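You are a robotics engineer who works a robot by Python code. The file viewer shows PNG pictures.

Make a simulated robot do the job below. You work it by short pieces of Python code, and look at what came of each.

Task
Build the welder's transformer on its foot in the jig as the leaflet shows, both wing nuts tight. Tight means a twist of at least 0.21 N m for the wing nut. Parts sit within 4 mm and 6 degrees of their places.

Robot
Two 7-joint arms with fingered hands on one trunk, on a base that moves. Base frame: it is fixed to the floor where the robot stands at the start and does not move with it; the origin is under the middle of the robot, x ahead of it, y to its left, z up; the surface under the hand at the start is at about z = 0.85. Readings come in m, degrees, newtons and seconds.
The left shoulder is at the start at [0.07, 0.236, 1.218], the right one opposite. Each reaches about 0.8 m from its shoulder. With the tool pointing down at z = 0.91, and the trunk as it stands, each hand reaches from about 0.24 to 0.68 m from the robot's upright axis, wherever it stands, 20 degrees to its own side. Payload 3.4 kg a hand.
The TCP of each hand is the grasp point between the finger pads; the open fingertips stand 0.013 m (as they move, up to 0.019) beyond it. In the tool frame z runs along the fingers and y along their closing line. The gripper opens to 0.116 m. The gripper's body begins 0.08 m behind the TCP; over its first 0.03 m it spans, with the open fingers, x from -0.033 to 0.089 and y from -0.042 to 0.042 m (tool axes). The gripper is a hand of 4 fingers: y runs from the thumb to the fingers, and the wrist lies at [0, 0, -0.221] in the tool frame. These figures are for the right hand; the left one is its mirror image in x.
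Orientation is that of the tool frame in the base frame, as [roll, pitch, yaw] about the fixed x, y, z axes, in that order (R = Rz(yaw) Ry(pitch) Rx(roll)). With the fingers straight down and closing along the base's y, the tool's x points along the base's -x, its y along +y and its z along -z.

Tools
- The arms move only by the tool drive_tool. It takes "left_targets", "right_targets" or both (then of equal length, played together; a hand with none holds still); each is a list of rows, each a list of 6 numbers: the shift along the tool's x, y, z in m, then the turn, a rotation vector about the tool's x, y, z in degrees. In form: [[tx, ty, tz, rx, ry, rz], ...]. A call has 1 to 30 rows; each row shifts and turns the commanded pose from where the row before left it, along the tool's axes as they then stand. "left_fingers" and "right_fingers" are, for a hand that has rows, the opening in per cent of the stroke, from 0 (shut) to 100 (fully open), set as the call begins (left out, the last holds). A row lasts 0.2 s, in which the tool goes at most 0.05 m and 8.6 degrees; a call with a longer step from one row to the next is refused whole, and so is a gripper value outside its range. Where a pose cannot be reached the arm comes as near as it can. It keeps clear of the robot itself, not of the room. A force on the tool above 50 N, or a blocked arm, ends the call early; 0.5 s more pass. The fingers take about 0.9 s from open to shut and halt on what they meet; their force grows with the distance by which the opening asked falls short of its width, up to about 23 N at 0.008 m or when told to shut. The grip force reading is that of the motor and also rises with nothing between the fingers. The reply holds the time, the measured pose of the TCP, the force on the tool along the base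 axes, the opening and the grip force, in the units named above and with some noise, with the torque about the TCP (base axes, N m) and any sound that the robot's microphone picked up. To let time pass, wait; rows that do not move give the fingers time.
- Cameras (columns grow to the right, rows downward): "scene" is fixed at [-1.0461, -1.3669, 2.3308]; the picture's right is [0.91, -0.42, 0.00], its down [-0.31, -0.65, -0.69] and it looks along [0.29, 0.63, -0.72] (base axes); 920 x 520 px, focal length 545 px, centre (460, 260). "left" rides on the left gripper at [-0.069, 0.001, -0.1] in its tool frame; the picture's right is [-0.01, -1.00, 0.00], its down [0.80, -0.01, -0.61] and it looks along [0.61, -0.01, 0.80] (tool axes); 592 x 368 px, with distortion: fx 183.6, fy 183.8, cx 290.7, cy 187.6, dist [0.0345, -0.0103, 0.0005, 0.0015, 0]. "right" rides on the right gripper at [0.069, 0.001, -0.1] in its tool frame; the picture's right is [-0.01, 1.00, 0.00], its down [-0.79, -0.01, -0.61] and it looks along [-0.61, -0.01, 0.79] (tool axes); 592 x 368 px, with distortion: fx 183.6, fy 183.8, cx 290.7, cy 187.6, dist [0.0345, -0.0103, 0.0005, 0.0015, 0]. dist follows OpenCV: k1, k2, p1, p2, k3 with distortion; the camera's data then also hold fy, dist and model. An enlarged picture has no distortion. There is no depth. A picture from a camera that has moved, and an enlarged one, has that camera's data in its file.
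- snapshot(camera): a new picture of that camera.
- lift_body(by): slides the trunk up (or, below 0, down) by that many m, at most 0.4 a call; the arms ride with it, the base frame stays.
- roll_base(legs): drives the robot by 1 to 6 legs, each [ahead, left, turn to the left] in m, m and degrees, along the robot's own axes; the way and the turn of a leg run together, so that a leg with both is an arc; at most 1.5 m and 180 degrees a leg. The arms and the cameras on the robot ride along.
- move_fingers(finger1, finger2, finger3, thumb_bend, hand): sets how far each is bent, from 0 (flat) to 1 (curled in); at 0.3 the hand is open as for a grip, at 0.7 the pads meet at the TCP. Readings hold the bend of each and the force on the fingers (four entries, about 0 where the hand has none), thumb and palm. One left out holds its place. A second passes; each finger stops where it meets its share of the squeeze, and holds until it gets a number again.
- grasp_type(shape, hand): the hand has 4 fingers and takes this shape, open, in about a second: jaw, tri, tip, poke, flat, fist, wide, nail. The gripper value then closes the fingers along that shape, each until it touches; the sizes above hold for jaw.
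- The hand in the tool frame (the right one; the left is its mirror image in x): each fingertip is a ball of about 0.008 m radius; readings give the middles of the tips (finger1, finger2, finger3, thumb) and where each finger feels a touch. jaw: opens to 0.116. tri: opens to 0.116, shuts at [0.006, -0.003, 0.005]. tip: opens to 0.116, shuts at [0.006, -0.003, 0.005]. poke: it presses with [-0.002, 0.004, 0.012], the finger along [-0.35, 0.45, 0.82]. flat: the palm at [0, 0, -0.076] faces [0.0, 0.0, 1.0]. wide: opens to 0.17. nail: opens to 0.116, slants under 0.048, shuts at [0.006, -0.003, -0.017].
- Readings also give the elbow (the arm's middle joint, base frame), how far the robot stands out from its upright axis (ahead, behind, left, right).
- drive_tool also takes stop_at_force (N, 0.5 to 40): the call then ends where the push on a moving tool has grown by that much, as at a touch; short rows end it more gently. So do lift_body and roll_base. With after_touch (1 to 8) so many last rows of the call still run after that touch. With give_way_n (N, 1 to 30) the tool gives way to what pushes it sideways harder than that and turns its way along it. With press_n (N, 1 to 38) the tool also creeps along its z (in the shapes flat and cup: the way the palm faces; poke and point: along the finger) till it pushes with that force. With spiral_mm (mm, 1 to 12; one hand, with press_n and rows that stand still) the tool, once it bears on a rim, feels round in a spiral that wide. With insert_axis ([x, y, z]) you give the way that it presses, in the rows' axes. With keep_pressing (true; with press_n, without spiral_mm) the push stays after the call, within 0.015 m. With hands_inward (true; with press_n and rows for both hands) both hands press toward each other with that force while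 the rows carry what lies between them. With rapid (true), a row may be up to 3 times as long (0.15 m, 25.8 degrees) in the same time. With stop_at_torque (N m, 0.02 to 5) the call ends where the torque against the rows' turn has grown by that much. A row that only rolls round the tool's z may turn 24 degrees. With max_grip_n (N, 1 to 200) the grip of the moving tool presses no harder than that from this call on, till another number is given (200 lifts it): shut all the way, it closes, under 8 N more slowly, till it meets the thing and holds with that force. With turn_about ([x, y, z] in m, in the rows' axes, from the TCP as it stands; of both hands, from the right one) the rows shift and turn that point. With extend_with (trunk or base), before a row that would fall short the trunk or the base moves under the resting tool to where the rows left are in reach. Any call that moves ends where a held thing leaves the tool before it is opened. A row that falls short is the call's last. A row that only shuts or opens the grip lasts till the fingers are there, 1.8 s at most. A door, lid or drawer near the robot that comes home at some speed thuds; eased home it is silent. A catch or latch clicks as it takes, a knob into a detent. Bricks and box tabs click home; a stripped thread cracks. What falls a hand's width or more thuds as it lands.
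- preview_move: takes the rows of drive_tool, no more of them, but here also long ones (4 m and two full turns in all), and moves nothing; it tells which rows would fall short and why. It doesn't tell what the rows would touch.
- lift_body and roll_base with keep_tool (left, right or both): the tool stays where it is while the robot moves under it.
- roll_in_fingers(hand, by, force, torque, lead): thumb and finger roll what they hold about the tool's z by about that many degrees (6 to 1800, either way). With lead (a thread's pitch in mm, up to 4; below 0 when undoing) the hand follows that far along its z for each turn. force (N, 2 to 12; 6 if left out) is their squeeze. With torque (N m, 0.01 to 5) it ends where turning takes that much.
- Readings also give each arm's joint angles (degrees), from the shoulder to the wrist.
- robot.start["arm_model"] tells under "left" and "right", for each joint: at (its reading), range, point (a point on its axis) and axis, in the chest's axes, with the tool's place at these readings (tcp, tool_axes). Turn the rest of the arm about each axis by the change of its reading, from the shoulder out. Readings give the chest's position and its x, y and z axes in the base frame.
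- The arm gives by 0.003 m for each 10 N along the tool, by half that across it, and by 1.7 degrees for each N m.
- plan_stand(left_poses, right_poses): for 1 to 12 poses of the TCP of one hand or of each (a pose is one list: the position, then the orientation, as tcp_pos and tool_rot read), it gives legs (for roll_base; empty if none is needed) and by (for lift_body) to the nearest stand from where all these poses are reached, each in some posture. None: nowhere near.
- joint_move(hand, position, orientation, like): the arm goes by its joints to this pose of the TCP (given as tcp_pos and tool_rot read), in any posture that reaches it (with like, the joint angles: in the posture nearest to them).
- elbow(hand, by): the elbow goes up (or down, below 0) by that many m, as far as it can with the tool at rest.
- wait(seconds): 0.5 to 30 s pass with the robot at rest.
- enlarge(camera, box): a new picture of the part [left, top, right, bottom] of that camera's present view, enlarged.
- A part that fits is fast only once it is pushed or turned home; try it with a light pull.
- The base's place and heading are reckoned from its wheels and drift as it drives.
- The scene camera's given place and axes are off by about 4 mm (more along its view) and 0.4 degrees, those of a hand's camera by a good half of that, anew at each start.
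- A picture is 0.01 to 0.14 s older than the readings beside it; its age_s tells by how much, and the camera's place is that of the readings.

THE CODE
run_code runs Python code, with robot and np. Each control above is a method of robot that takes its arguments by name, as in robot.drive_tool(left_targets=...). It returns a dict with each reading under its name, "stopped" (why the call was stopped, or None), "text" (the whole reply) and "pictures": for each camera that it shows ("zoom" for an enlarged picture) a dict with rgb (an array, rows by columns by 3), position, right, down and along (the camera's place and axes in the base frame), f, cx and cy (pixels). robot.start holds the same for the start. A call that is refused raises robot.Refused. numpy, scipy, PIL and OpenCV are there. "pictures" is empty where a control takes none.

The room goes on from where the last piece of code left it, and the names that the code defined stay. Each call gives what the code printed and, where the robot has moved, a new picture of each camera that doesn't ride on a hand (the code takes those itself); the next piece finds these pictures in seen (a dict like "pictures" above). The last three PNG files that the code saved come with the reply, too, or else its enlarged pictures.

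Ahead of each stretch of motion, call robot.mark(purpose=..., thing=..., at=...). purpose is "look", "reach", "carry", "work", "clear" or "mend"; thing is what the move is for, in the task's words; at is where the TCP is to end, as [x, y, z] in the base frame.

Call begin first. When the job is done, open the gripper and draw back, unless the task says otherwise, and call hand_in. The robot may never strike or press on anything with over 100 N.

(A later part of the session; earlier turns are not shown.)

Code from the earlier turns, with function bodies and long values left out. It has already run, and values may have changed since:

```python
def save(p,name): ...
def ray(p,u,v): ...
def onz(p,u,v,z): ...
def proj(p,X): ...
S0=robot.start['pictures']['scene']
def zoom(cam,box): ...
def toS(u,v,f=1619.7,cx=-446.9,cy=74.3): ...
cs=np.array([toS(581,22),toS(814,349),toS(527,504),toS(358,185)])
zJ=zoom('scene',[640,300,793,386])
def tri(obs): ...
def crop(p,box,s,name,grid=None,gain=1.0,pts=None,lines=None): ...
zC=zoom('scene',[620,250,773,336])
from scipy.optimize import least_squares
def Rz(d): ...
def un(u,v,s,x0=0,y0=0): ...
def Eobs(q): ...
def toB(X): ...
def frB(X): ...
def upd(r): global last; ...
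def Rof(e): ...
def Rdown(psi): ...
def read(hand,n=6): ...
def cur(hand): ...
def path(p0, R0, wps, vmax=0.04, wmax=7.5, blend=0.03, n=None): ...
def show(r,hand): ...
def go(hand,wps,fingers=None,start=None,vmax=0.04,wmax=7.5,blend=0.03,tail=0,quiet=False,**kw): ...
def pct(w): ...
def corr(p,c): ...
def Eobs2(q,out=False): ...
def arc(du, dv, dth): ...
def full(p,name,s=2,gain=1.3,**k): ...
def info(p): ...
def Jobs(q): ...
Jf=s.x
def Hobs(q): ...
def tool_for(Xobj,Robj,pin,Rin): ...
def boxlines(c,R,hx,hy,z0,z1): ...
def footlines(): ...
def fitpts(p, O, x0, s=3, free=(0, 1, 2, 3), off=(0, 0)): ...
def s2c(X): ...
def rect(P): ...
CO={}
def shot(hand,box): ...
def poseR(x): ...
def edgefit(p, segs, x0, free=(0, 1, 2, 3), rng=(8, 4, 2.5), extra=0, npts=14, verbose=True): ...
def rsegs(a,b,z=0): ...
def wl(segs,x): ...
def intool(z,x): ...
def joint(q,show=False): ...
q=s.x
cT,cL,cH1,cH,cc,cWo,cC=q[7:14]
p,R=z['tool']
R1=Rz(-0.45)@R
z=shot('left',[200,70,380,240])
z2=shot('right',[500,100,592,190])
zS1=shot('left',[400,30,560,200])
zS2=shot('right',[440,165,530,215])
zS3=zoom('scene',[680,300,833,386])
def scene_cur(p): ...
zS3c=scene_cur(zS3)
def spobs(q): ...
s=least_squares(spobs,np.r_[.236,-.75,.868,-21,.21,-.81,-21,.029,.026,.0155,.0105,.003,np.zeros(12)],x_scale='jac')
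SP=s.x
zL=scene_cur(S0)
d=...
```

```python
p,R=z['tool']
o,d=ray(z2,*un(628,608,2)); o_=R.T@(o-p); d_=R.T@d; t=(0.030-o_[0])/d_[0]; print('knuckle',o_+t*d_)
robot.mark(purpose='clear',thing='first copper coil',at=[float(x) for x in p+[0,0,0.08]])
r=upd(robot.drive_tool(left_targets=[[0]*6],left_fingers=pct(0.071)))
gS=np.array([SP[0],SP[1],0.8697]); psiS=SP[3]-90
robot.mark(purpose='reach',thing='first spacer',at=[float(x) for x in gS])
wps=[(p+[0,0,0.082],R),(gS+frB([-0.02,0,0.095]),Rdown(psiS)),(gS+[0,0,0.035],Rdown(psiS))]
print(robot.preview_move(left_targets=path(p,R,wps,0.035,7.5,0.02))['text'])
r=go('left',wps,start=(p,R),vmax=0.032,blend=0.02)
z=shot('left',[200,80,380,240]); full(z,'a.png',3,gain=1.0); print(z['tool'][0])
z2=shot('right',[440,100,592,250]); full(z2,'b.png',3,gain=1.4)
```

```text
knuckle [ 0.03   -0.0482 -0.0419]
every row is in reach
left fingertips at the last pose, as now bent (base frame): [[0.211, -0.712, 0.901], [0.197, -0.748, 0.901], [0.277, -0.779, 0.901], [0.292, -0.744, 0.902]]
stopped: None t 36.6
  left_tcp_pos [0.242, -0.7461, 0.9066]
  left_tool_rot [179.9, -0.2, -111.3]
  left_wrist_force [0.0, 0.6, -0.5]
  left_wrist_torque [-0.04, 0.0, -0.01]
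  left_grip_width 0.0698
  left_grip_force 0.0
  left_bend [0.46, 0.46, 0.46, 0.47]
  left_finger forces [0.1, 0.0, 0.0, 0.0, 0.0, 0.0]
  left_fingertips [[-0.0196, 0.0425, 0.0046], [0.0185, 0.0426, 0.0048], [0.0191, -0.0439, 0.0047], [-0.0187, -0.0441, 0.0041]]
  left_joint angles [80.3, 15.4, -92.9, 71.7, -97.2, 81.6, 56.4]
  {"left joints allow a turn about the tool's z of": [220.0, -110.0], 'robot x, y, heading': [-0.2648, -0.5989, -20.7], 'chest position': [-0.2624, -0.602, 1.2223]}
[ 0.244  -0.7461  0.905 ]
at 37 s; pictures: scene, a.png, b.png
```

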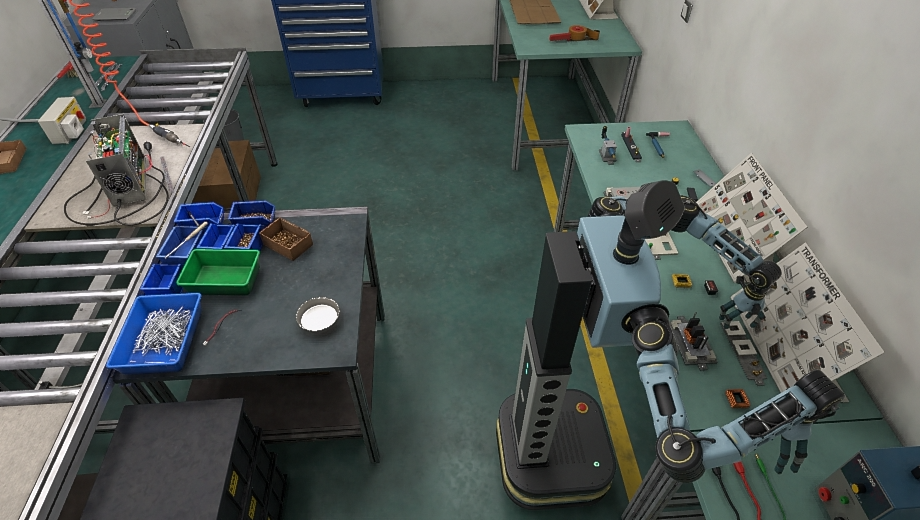

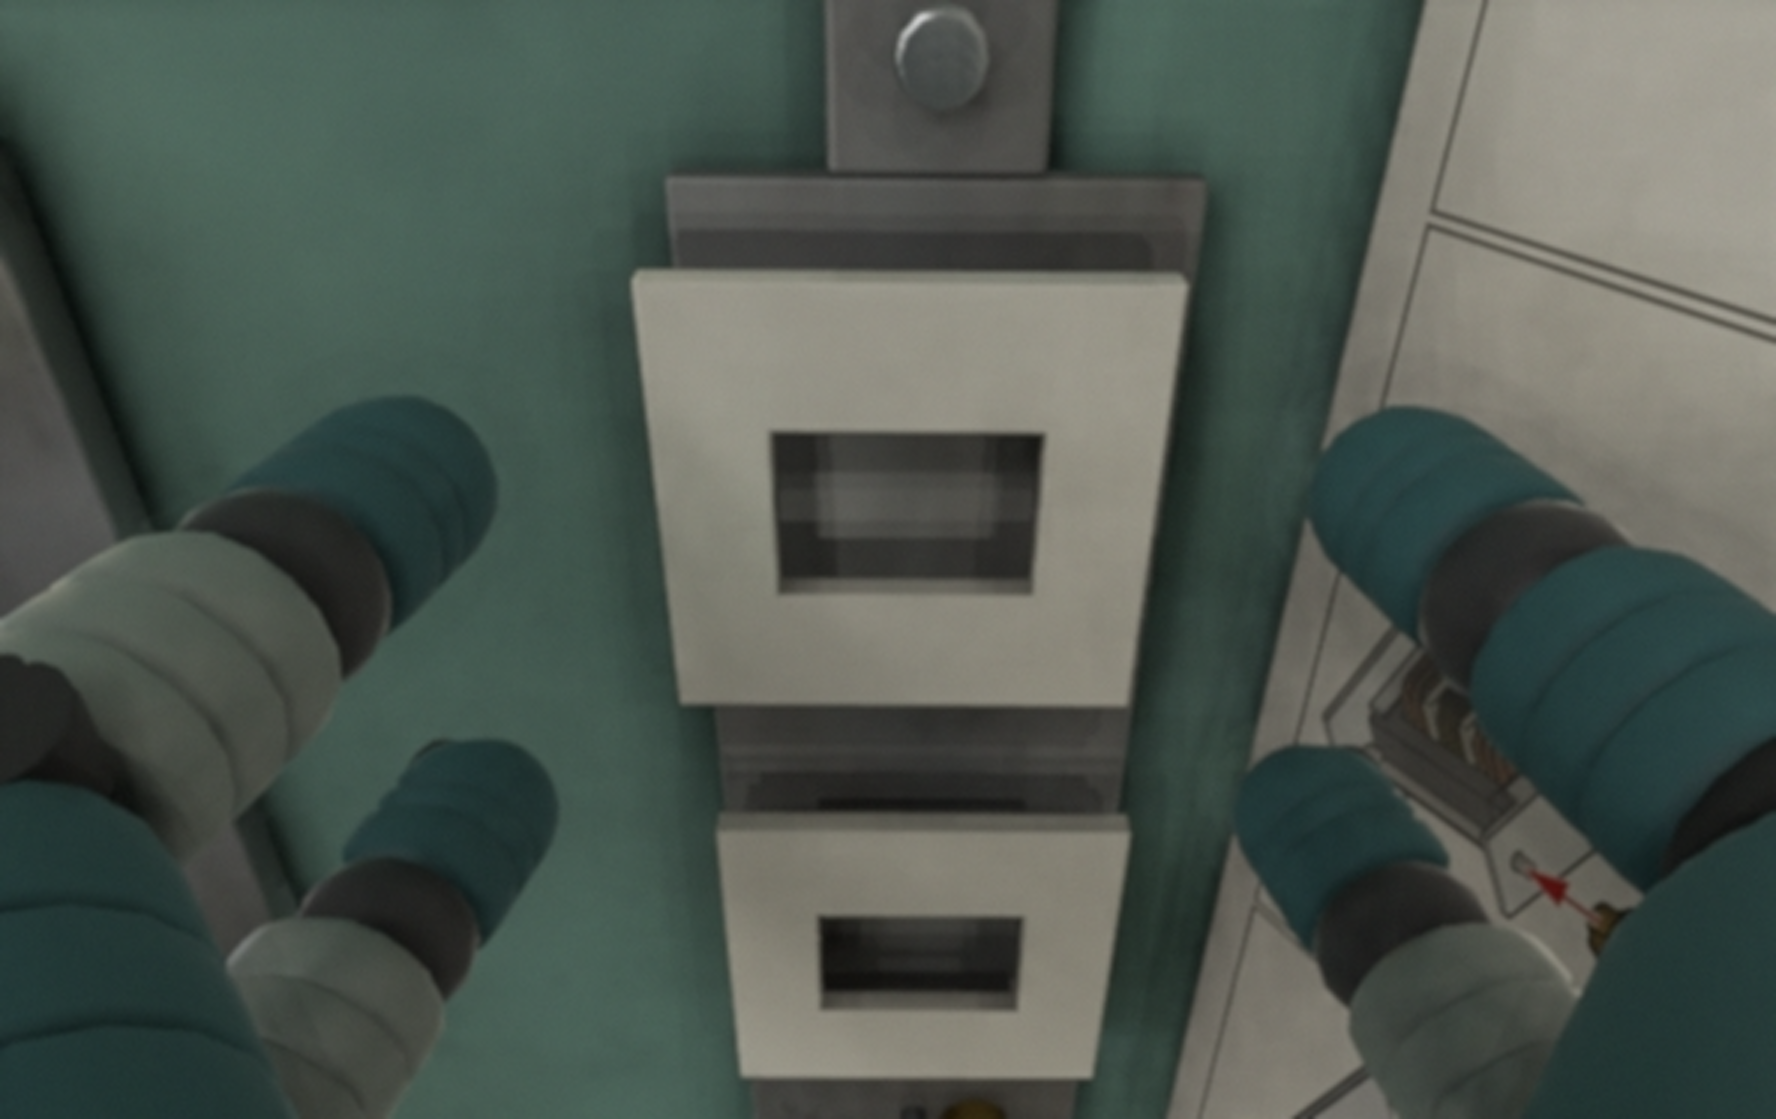

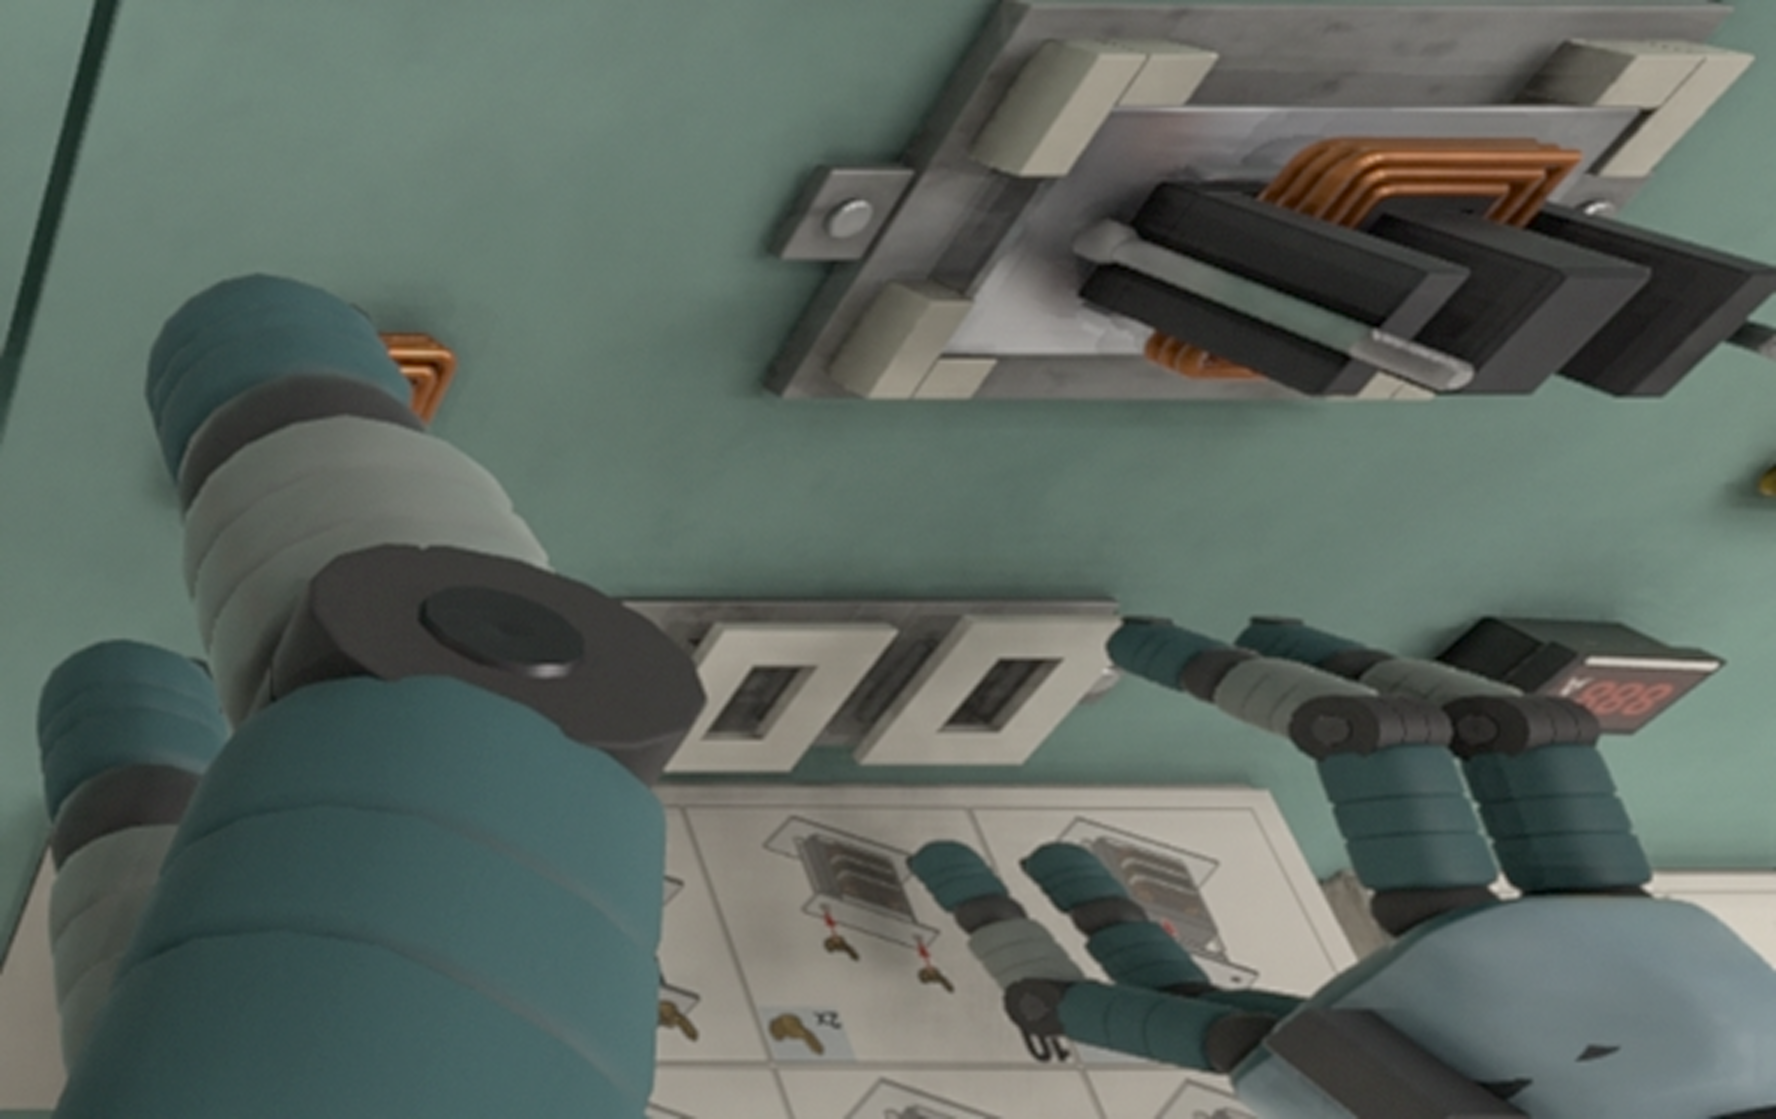

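```python
sa,sb,ha,hb,sth=SP[7:12]
def spsegs(): return rsegs(sa,sb)[1:]+rsegs(ha,hb)[:2]+[rsegs(ha,hb)[3]]
xs=fitpts(z,[((-sa,sb,0),633,281),((sa,sb,0),1188,285),((sa,-sb,0),1129,707),((-sa,-sb,0),680,703),((-ha,hb,0),770,431),((ha,hb,0),1045,433),((ha,-hb,0),1032,595),((-ha,-hb,0),778,593)],[*SP[:4]])
xs2=fitpts(z,[((-sa,sb,0),718,830),((sa,sb,0),1130,831),((sa,-sb,0),1092,1079),((-sa,-sb,0),740,1077),((-ha,hb,0),819,916),((ha,hb,0),1024,917),((ha,-hb,0),1017,1010),((-ha,-hb,0),820,1009)],[*SP[4:6],SP[2],SP[6]])
xe=edgefit(z,spsegs(),xs,rng=(2.5,2))
p,R=z['tool']; print(intool(z,xs)[0])
g=xs[:3]+[0,0,-sth/2+0.0049]
r=go('left',[(g,Rdown(xs[3]-90))],start=(p,R),vmax=0.015,quiet=True); print(r['left_tcp_pos'],r['left_wrist_force'],r['stopped'])
z=shot('left',[200,100,380,270]); full(z,'a.png',3,gain=1.0)
pin,Rin=intool(z,xs); xe=edgefit(z,spsegs(),xs); print(intool(z,xe)[0])
```

```text
fit [  0.2438  -0.7468   0.8664 -21.3735   0.       0.    ] rms px 0.30 max 0.60
fit [  0.2189  -0.819    0.8667 -21.4332   0.       0.    ] rms px 0.44 max 0.75
edgefit [  0.2438  -0.7467   0.8668 -21.2338   0.       0.    ] med 0.24 inl 0.94
[0.0006 0.0001 0.0386]
[0.2433, -0.7459, 0.8695] [1.3, -0.7, 0.0] None
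edgefit [  0.2438  -0.7457   0.8672 -21.3845   0.       0.    ] med 0.25 inl 0.85
[0.0002 0.0008 0.0022]
at 38 s; pictures: scene, a.png
```

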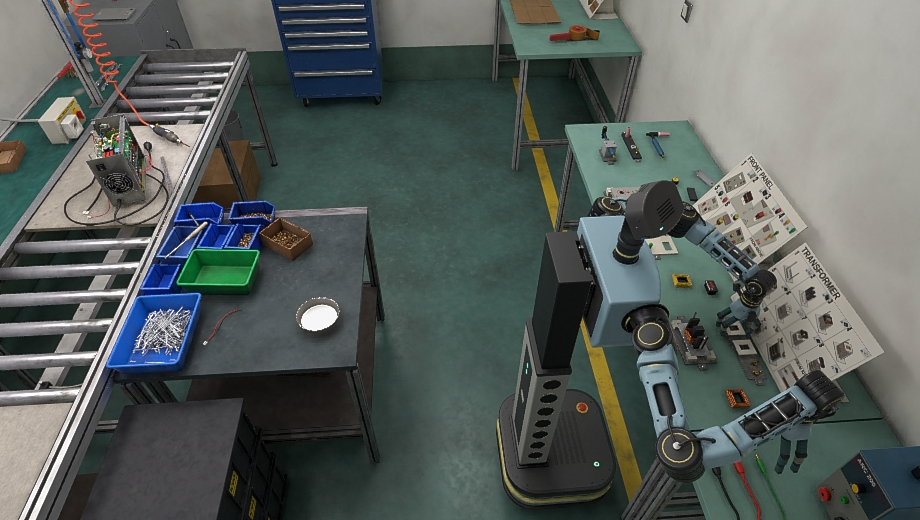

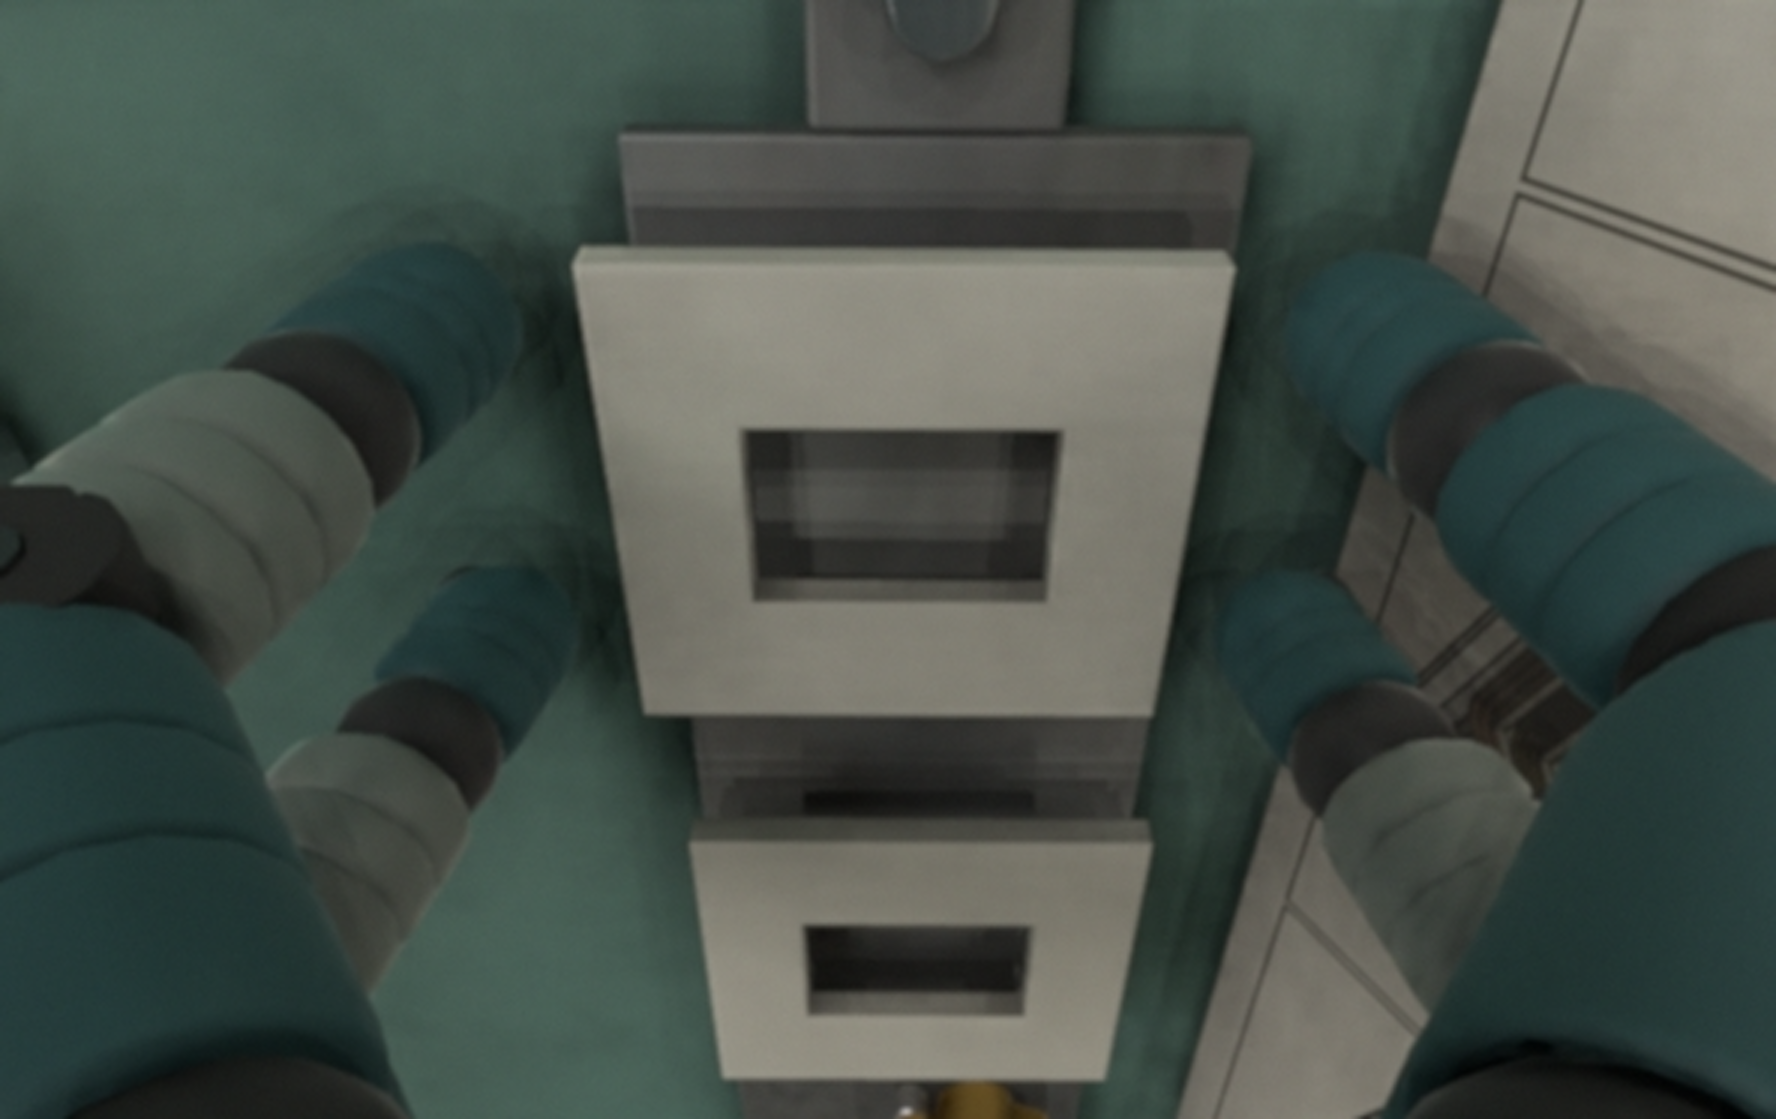

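```python
r=upd(robot.drive_tool(left_targets=[[0]*6],left_fingers=0,max_grip_n=7)); show(r,'left')
z=shot('left',[200,100,380,270]); xe=edgefit(z,spsegs(),xe); pin,Rin=intool(z,xe); print(pin)
coreC=np.array([0.0892,-0.7248,0.870]); coreYaw=-21.35; legTop=0.8705+cH
if 0.05<r['left_grip_width']<0.062:
    robot.mark(purpose='carry',thing='first spacer',at=[float(coreC[0]),float(coreC[1]),0.9])
    pt,Rt=tool_for([coreC[0],coreC[1],legTop+sth+0.005],Rz(coreYaw),pin,Rin)
    p,R=z['tool']
    r=go('left',[(p+[0,0,0.04],R),(pt+frB([0.09,0,0.03]),Rt),(pt+[0,0,0.03],Rt),(pt,Rt)],start=z['tool'],vmax=0.028,blend=0.02)
    z=shot('left',[200,60,380,250]); full(z,'a.png',3,gain=1.4)
    z2=shot('right',[500,100,592,190]); full(z2,'b.png',2,gain=1.6)
```

```text
stopped: None t 39.0
  left_tcp_pos [0.2434, -0.7459, 0.8696]
  left_tool_rot [-179.9, 0.4, -111.3]
  left_wrist_force [0.3, 0.1, -0.7]
  left_mean force [-0.14, -0.01, 0.1]
  left_wrist_torque [0.0, 0.0, 0.01]
  left_grip_width 0.0532
  left_grip_force 6.9
  left_bend [0.51, 0.51, 0.52, 0.52]
  left_finger forces [5.8, 5.8, 5.8, 0.1, 6.0, 0.0]
  left_fingertips [[-0.0192, 0.0364, 0.005], [0.0184, 0.0352, 0.0042], [0.0189, -0.0353, 0.0042], [-0.0196, -0.034, 0.0039]]
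  left_touch [[-0.0181, 0.0301, 0.0047], [0.0175, 0.0292, 0.0048], [0.0192, -0.0283, 0.0053], [-0.0185, -0.0271, 0.0036]]
  left_joint angles [77.1, 13.4, -94.7, 67.8, -99.2, 78.3, 55.3]
  {"left joints allow a turn about the tool's z of": [220.0, -120.0], 'robot x, y, heading': [-0.2648, -0.5989, -20.7], 'chest position': [-0.2624, -0.6019, 1.2223]}
edgefit [  0.243   -0.7457   0.8671 -20.3137   0.       0.    ] med 0.28 inl 0.76
[0.0006 0.0017 0.0023]
stopped: None t 41.8
  left_tcp_pos [0.0899, -0.7256, 0.9423]
  left_tool_rot [-179.9, -0.2, -112.2]
  left_wrist_force [0.8, 0.4, -0.6]
  left_wrist_torque [0.02, 0.01, 0.02]
  left_grip_width 0.0532
  left_grip_force 6.7
  left_bend [0.51, 0.52, 0.52, 0.52]
  left_finger forces [6.0, 5.8, 5.7, 0.0, 6.1, 0.0]
  left_fingertips [[-0.0191, 0.0357, 0.0045], [0.0184, 0.0352, 0.0042], [0.0189, -0.0353, 0.0042], [-0.0196, -0.034, 0.0039]]
  left_touch [[-0.0188, 0.0302, 0.005], [0.0177, 0.0292, 0.0055], [0.0192, -0.0287, 0.0048], [-0.0177, -0.0281, 0.0039]]
  left_joint angles [83.0, 21.6, -93.9, 108.8, -98.4, 85.9, 86.2]
  {"left joints allow a turn about the tool's z of": [250.0, -90.0], 'robot x, y, heading': [-0.2648, -0.5989, -20.7], 'chest position': [-0.2626, -0.602, 1.2231]}
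at 42 s; pictures: scene, a.png, b.png
```

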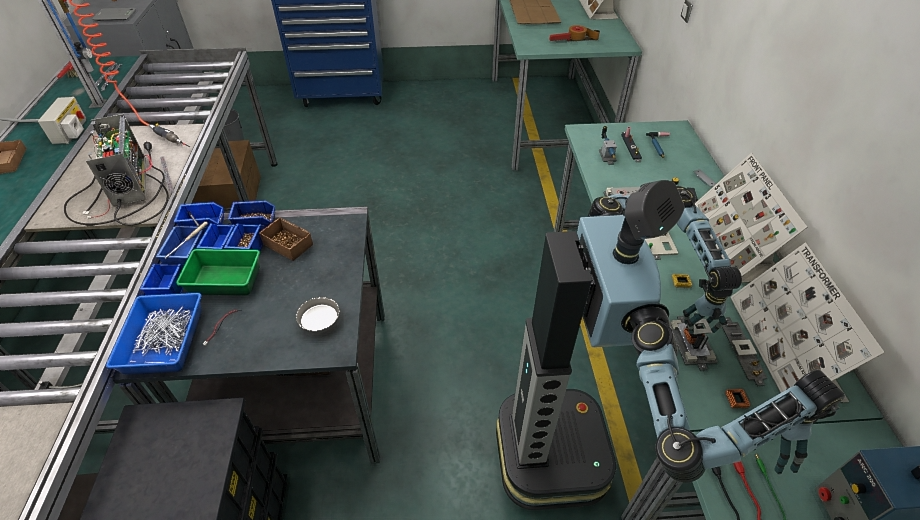

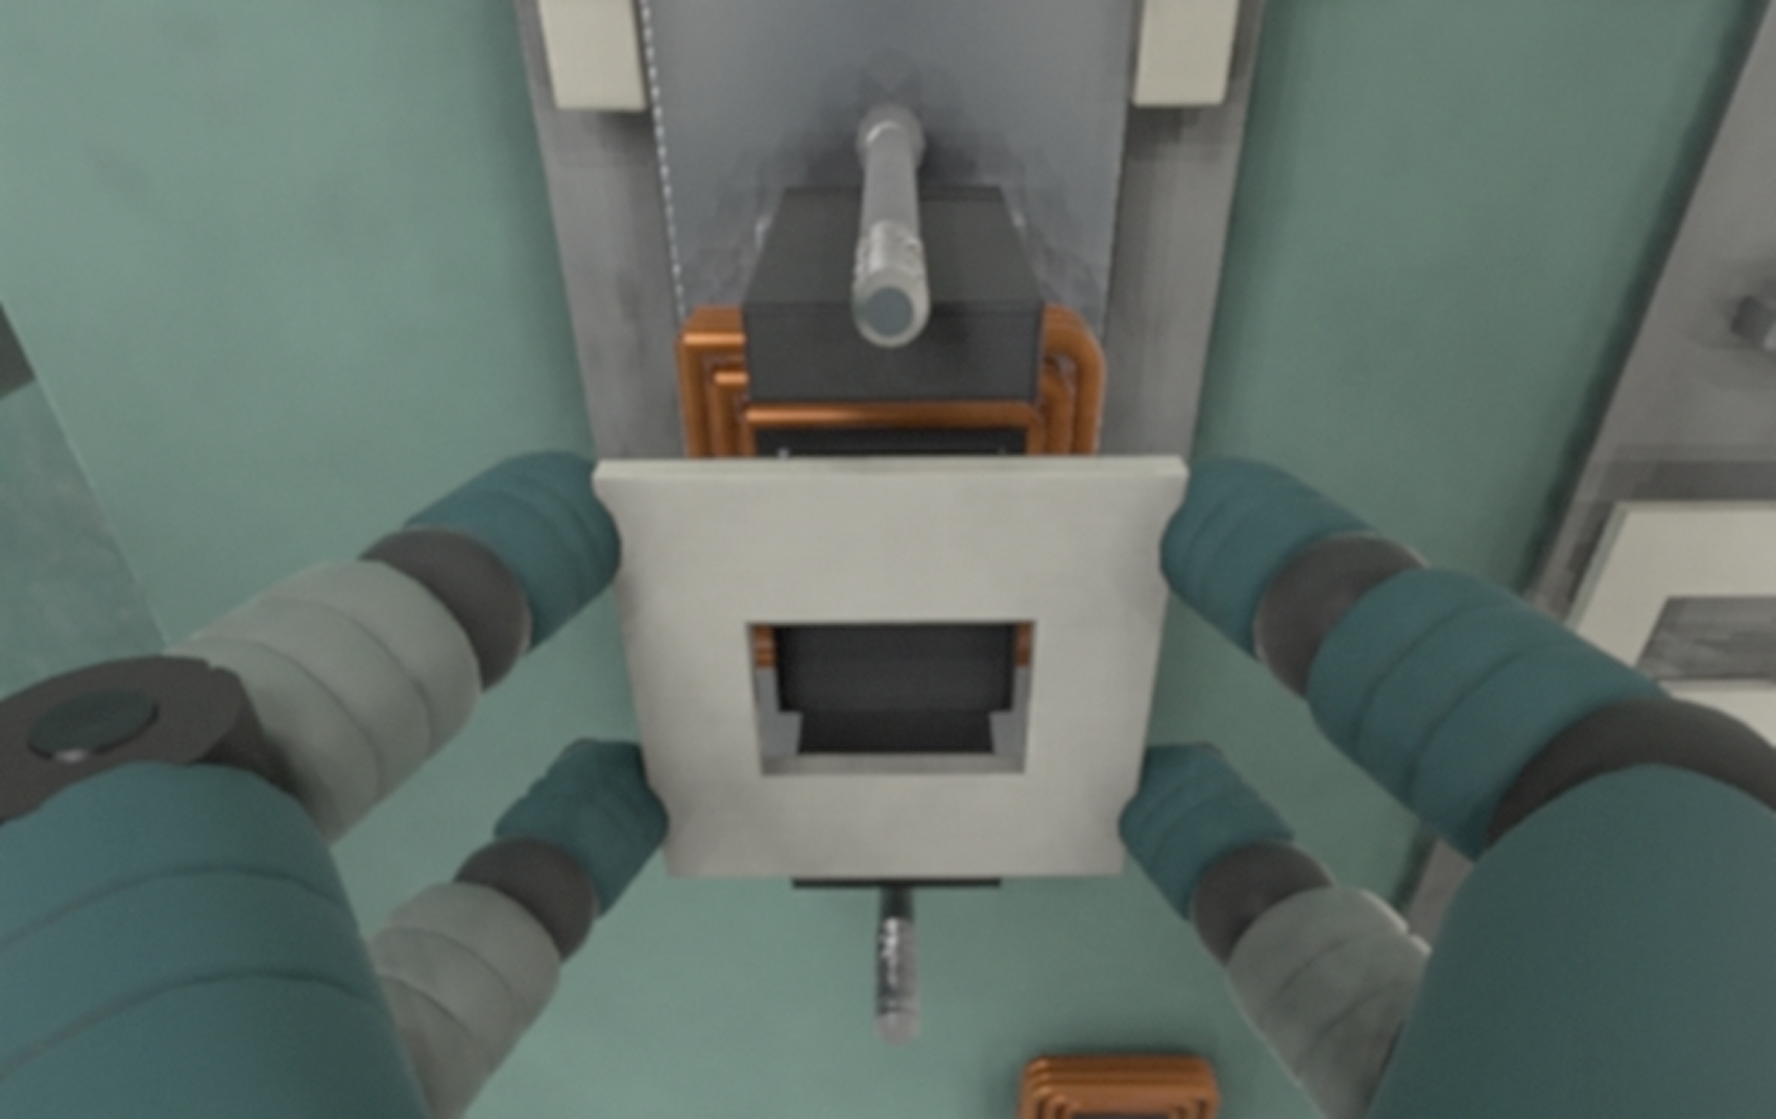

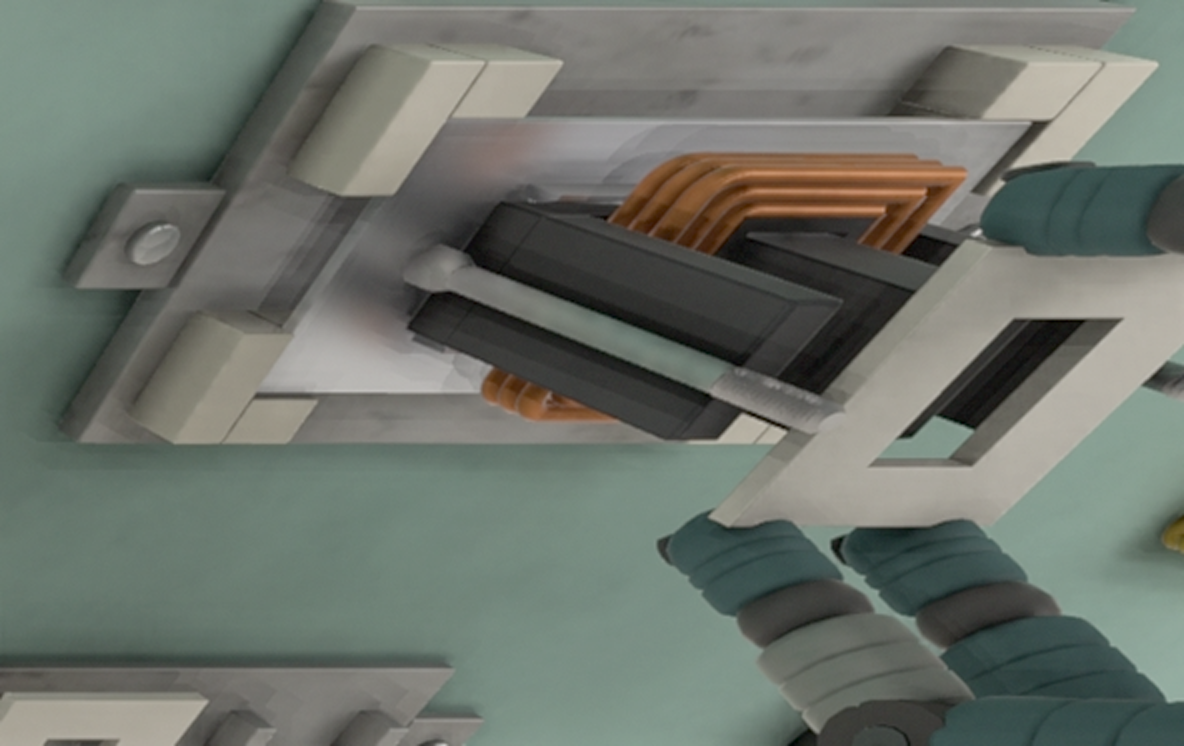

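```python
K0=np.array([0.0002,-0.0001,-0.18])
RJ=[((0,-Sb,Sz),830,419),((-Pa,-Pb,Pz),356,7),((Pa,-Pb,Pz),82,443),((-Ba,-Bb,Bz),434,60),((-Ba,Bb,Bz),1160,62),((Ba,-Bb,Bz),177,443),((-Bi,-Bb,Bz),343,194),((Bi,-Bb,Bz),250,334),((-Ba,-Bs,Bz),564,61),((-Ba,Bs,Bz),1028,62),((Ba,-Bs,Bz),290,443)]
JSEG_R=[((-Pa,-Pb,Pz),(-Pa,Pb,Pz)),((Pa,-Pb,Pz),(Pa,0,Pz)),((-Pa,-Pb,0),(-.02,-Pb,0)),((.02,-Pb,0),(Pa,-Pb,0)),((-Ba,-Bb,Bz),(-Ba,-Bs,Bz)),((-Ba,Bb,Bz),(-Ba,Bs,Bz)),((-Ba,-Bb,Bz),(-Bi,-Bb,Bz)),((Ba,-Bb,Bz),(Bi,-Bb,Bz)),((-Ba,-Bs,Bz),(-.033,-Bs,Bz)),((Ba,-Bs,Bz),(.033,-Bs,Bz)),((-Ba,Bs,Bz),(-.033,Bs,Bz)),((-Ba,Bb,Bz),(-.033,Bb,Bz))]
def jointfit(z,z2,LK,LJ,LP,RK,RP,x0,sl=3,sr=2,tilt=.6):
    xr=edgefit(z2,JSEG_R,[.0889,-.7248,.85,-21.23],free=(0,1,2,3),rng=(8,4,2),verbose=False)
    RJp=[(X,*((proj(z2,poseR(xr)@np.array(X)+xr[:3])[0]+.5)*sr-.5)) for X,_,_ in RJ[1:]]
    def f(q):
        jx_=np.r_[q[0:4],0,0];k=q[4:7];cx=q[7:13];dr=q[13:19];res=[];pr=corr(z2,dr)
        J=lambda X:poseR(jx_)@np.array(X)+jx_[:3];K=lambda X:J(Rz(k[2])@np.array(X)+[k[0],k[1],Fz]);P=lambda X:poseR(cx)@np.array(X)+cx[:3]
        for pic,s_,L in((z,sl,((K,LK),(J,LJ),(P,LP))),(pr,sr,((K,RK),(J,RJp),(P,RP)))):
            for T,O in L:
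                for X,u,v in O: res+=list(proj(pic,T(X))[0]-un(u,v,s_))
        return np.r_[res,dr/np.array([.002]*3+[.15]*3),cx[4:]/tilt,(k-K0)/[.0007,.0007,.7]]
    s=least_squares(f,np.r_[.0889,-.7248,.85,-21.23,K0,np.r_[x0,0,0][:6],np.zeros(6)],x_scale='jac');q=s.x
    kc=Rz(q[3])@np.array([q[4],q[5],Fz])+q[:3];e=toB(q[7:10]-kc);ey=q[10]-q[3]-q[6]
    print('jig',q[:4],'core in jig',q[4:7],'\npart',q[7:13],'dr',q[13:],'rms %.2f max %.2f'%(s.fun.std(),np.abs(s.fun).max()));print('part-core',e,'yaw',ey)
    return e,ey,q
t,l,H1,H,c,Wo,C=cT,cL,cH1,cH,cc,cWo,cC
LK=[((-t,l,H1),743,301),((t,l,H1),1044,299),((-t,l,0),786,187),((t,l,0),1000,186),((-t+c,Wo+c,H),751,401),((t-c,Wo+c,H),1036,399),((-t+c,-C+c,H),781,711),((t-c,-C+c,H),1012,710),((-t+c,-l+c,H),794,887),((t-c,-l+c,H),1000,886)]
LJ=[((0,Sb,Sz),889,311),((0,-Sb,Sz),898,1027),((-Ba,Bs,Bz),556,107),((Ba,Bs,Bz),1221,104)]
LP=[((-sa,sb,0),592,476),((sa,sb,0),1189,474),((sa,-sb,0),1121,874),((-sa,-sb,0),667,876),((-ha,hb,0),746,622),((ha,hb,0),1037,620),((ha,-hb,0),1025,772),((-ha,-hb,0),762,774)]
RK=[((-t,-l,0),505,202),((t,-l,0),408,326),((-t+c,-Wo-c,H),840,300),((t-c,-Wo-c,H),718,439),((t-c,-l+c,H),680,439)]
RP=[((sa,-sb,0),728,527),((sa,-sb,-sth),708,517),((sa,sb,0),991,527),((-ha,-hb,0),1013,318),((-ha,hb,0),1123,318),((ha,-hb,0),868,466),((ha,hb,0),973,466)]
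e,ey,q=jointfit(z,z2,LK,LJ,LP,RK,RP,[.089,-.725,.939,-21.3])
```

```text
jig [  0.0881  -0.7252   0.8495 -21.2448] core in jig [ 0.0002 -0.0001 -0.1901] 
part [  0.0878  -0.7258   0.9392 -21.3     -0.1031  -0.3255] dr [ 0.0019  0.0004 -0.0003 -0.0319 -0.0479 -0.0379] rms 0.72 max 2.56
part-core [-0.0003 -0.0006  0.0693] yaw 0.13484289719723802
at 42 s; pictures: none, as the robot has not moved
```

```python
def insert(hand,z,e,ey,depth,force=3,gain=1.0,v=0.005):
    p,R=z['tool']; d=-gain*frB([e[0],e[1],0]); R1=Rz(-ey)@R
    r=go(hand,[(p+d+[0,0,-0.001],R1),(p+d+[0,0,-depth],R1)],start=z['tool'],vmax=v,blend=0.0005,stop_at_force=force)
    return r
z0=z['tool'][0][2]
r=insert('left',z,e,ey*.5,0.046,force=3,gain=.9)
z=shot('left',[200,70,380,240]); full(z,'a.png',2,gain=1.5); print(z['tool'][0],z0-z['tool'][0][2])
z2=shot('right',[500,100,592,190]); full(z2,'b.png',2,gain=1.6)
```

```text
stopped: stopped in row 11 (left hand): the force on the tool changed by as much as was asked; the commanded pose now lies on the row's line, as far along as the tool got t 44.6
  left_tcp_pos [0.089, -0.725, 0.9006]
  left_tool_rot [-180.0, -0.2, -112.2]
  left_wrist_force [-1.2, -0.7, 0.0]
  left_wrist_torque [-0.01, 0.01, 0.01]
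  left_grip_width 0.0524
  left_grip_force 6.9
  left_bend [0.51, 0.52, 0.52, 0.52]
  left_finger forces [6.2, 6.0, 5.7, 0.0, 6.2, 0.0]
  left_fingertips [[-0.0194, 0.0357, 0.0038], [0.0194, 0.0352, 0.004], [0.0197, -0.0344, 0.0038], [-0.0196, -0.034, 0.0039]]
  left_touch [[-0.0187, 0.0303, 0.0051], [0.0181, 0.0288, 0.0044], [0.0191, -0.0281, 0.0046], [-0.0178, -0.0276, 0.0043]]
  left_joint angles [79.2, 21.0, -97.4, 106.5, -103.1, 82.1, 85.5]
  {"left joints allow a turn about the tool's z of": [250.0, -90.0], 'robot x, y, heading': [-0.2648, -0.5989, -20.7], 'chest position': [-0.2627, -0.6021, 1.223], 'stopped in row 11 (left hand)': "the force on the tool changed by as much as was asked; the commanded pose now lies on the row's line, as far along as the tool got"}
[ 0.0906 -0.7247  0.9007] 0.0404779483772465
at 45 s; pictures: scene, a.png, b.png
```

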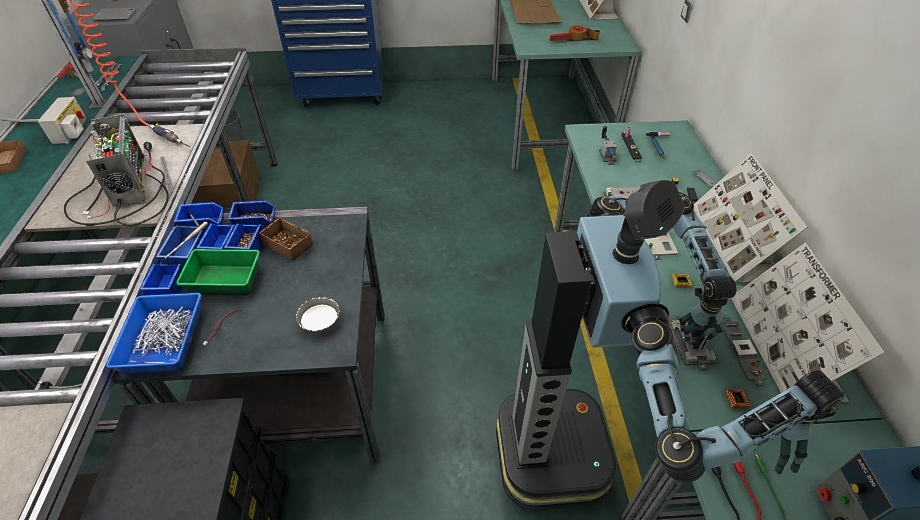

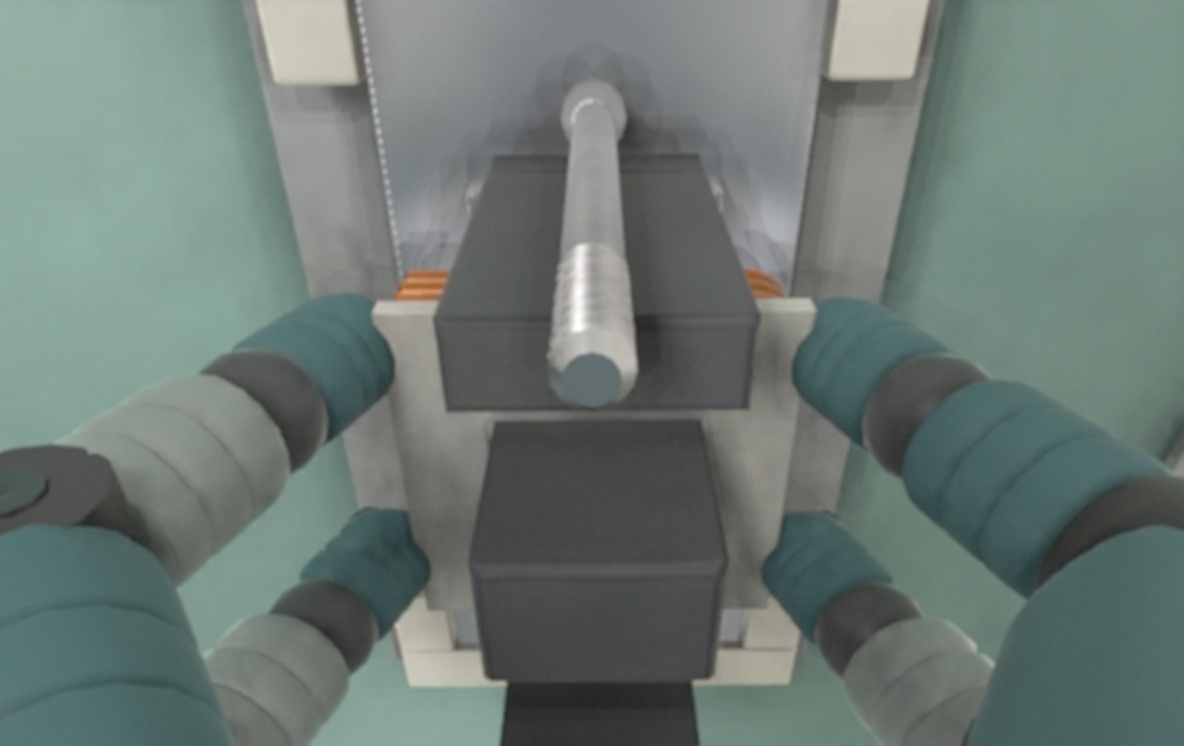

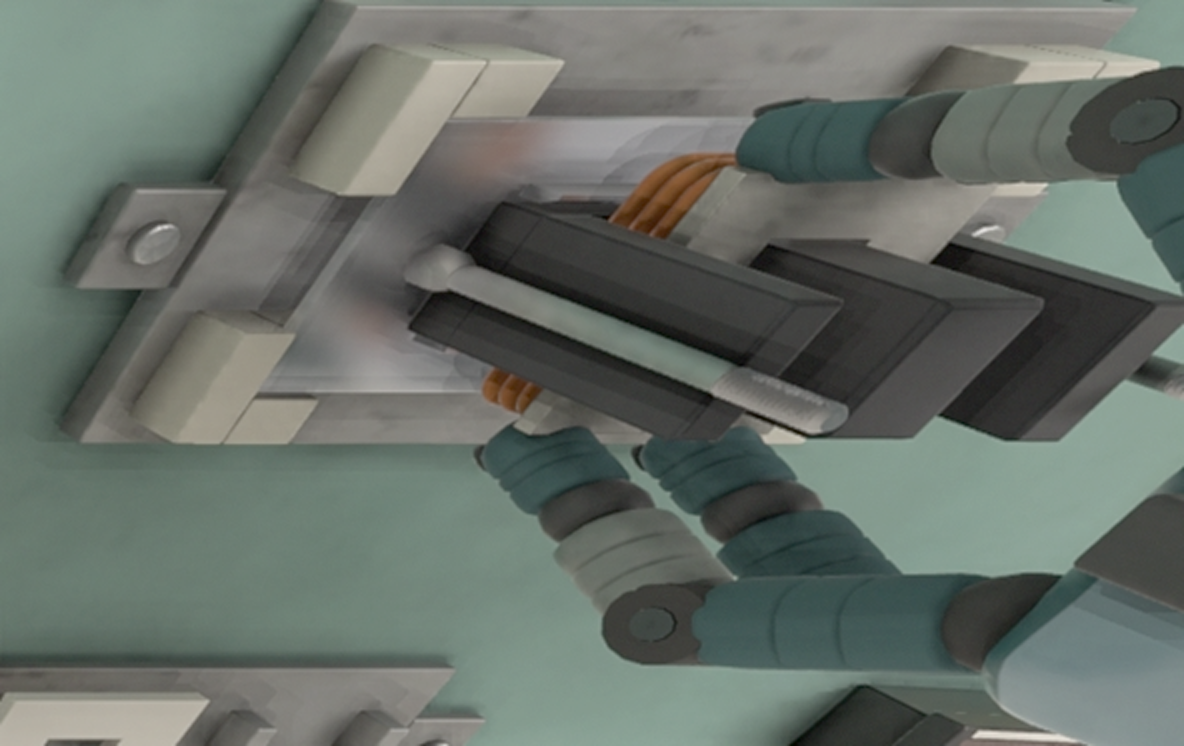

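```python
print('meter',[toB(s2c(onz(zC,u,v,zz))) for u,v,zz in((507,216,.85),(530,270,.85),(511,186,.875),(540,246,.875))])
p,R=z['tool']
robot.mark(purpose='clear',thing='first spacer',at=[float(x) for x in p+[0,0,0.075]])
r=upd(robot.drive_tool(left_targets=[[0]*6],left_fingers=pct(0.073)))
gY=CO['cy'][0]+[0.0006,0.001,0]; gY[2]=0.8637; psiY=CO['cy'][1]-90-.5
robot.mark(purpose='reach',thing='yellow coil',at=[float(x) for x in gY])
r=go('left',[(p+[0,0,0.078],R),(gY+frB([0,-0.02,0.105]),Rdown(psiY)),(gY+[0,0,0.045],Rdown(psiY))],start=(p,R),vmax=0.035,blend=0.022)
z=shot('left',[180,70,420,230]); full(z,'a.png',3,gain=1.3); print(z['tool'][0])
z2=shot('right',[500,100,592,190]); full(z2,'b.png',2,gain=1.6)
```

```text
meter [array([ 0.4786, -0.4071,  0.8504]), array([ 0.4761, -0.4492,  0.8504]), array([ 0.4736, -0.405 ,  0.8754]), array([ 0.4726, -0.4518,  0.8754])]
stopped: None t 49.3
  left_tcp_pos [0.2397, -0.5025, 0.9093]
  left_tool_rot [-179.6, 0.1, -118.5]
  left_wrist_force [0.0, -0.1, -0.9]
  left_wrist_torque [-0.01, 0.03, 0.02]
  left_grip_width 0.0719
  left_grip_force 0.1
  left_bend [0.45, 0.45, 0.45, 0.46]
  left_finger forces [0.0, 0.0, 0.0, 0.0, 0.0, 0.1]
  left_fingertips [[-0.0193, 0.044, 0.0043], [0.0187, 0.0441, 0.0039], [0.0191, -0.0434, 0.0041], [-0.0191, -0.0442, 0.0042]]
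  left_joint angles [81.3, 63.9, -96.1, 110.6, -98.9, 78.1, 39.9]
  {"left joints allow a turn about the tool's z of": [210.0, -130.0], 'robot x, y, heading': [-0.2648, -0.5989, -20.7], 'chest position': [-0.2634, -0.6, 1.222]}
[ 0.24   -0.5016  0.9088]
at 49 s; pictures: scene, a.png, b.png
```

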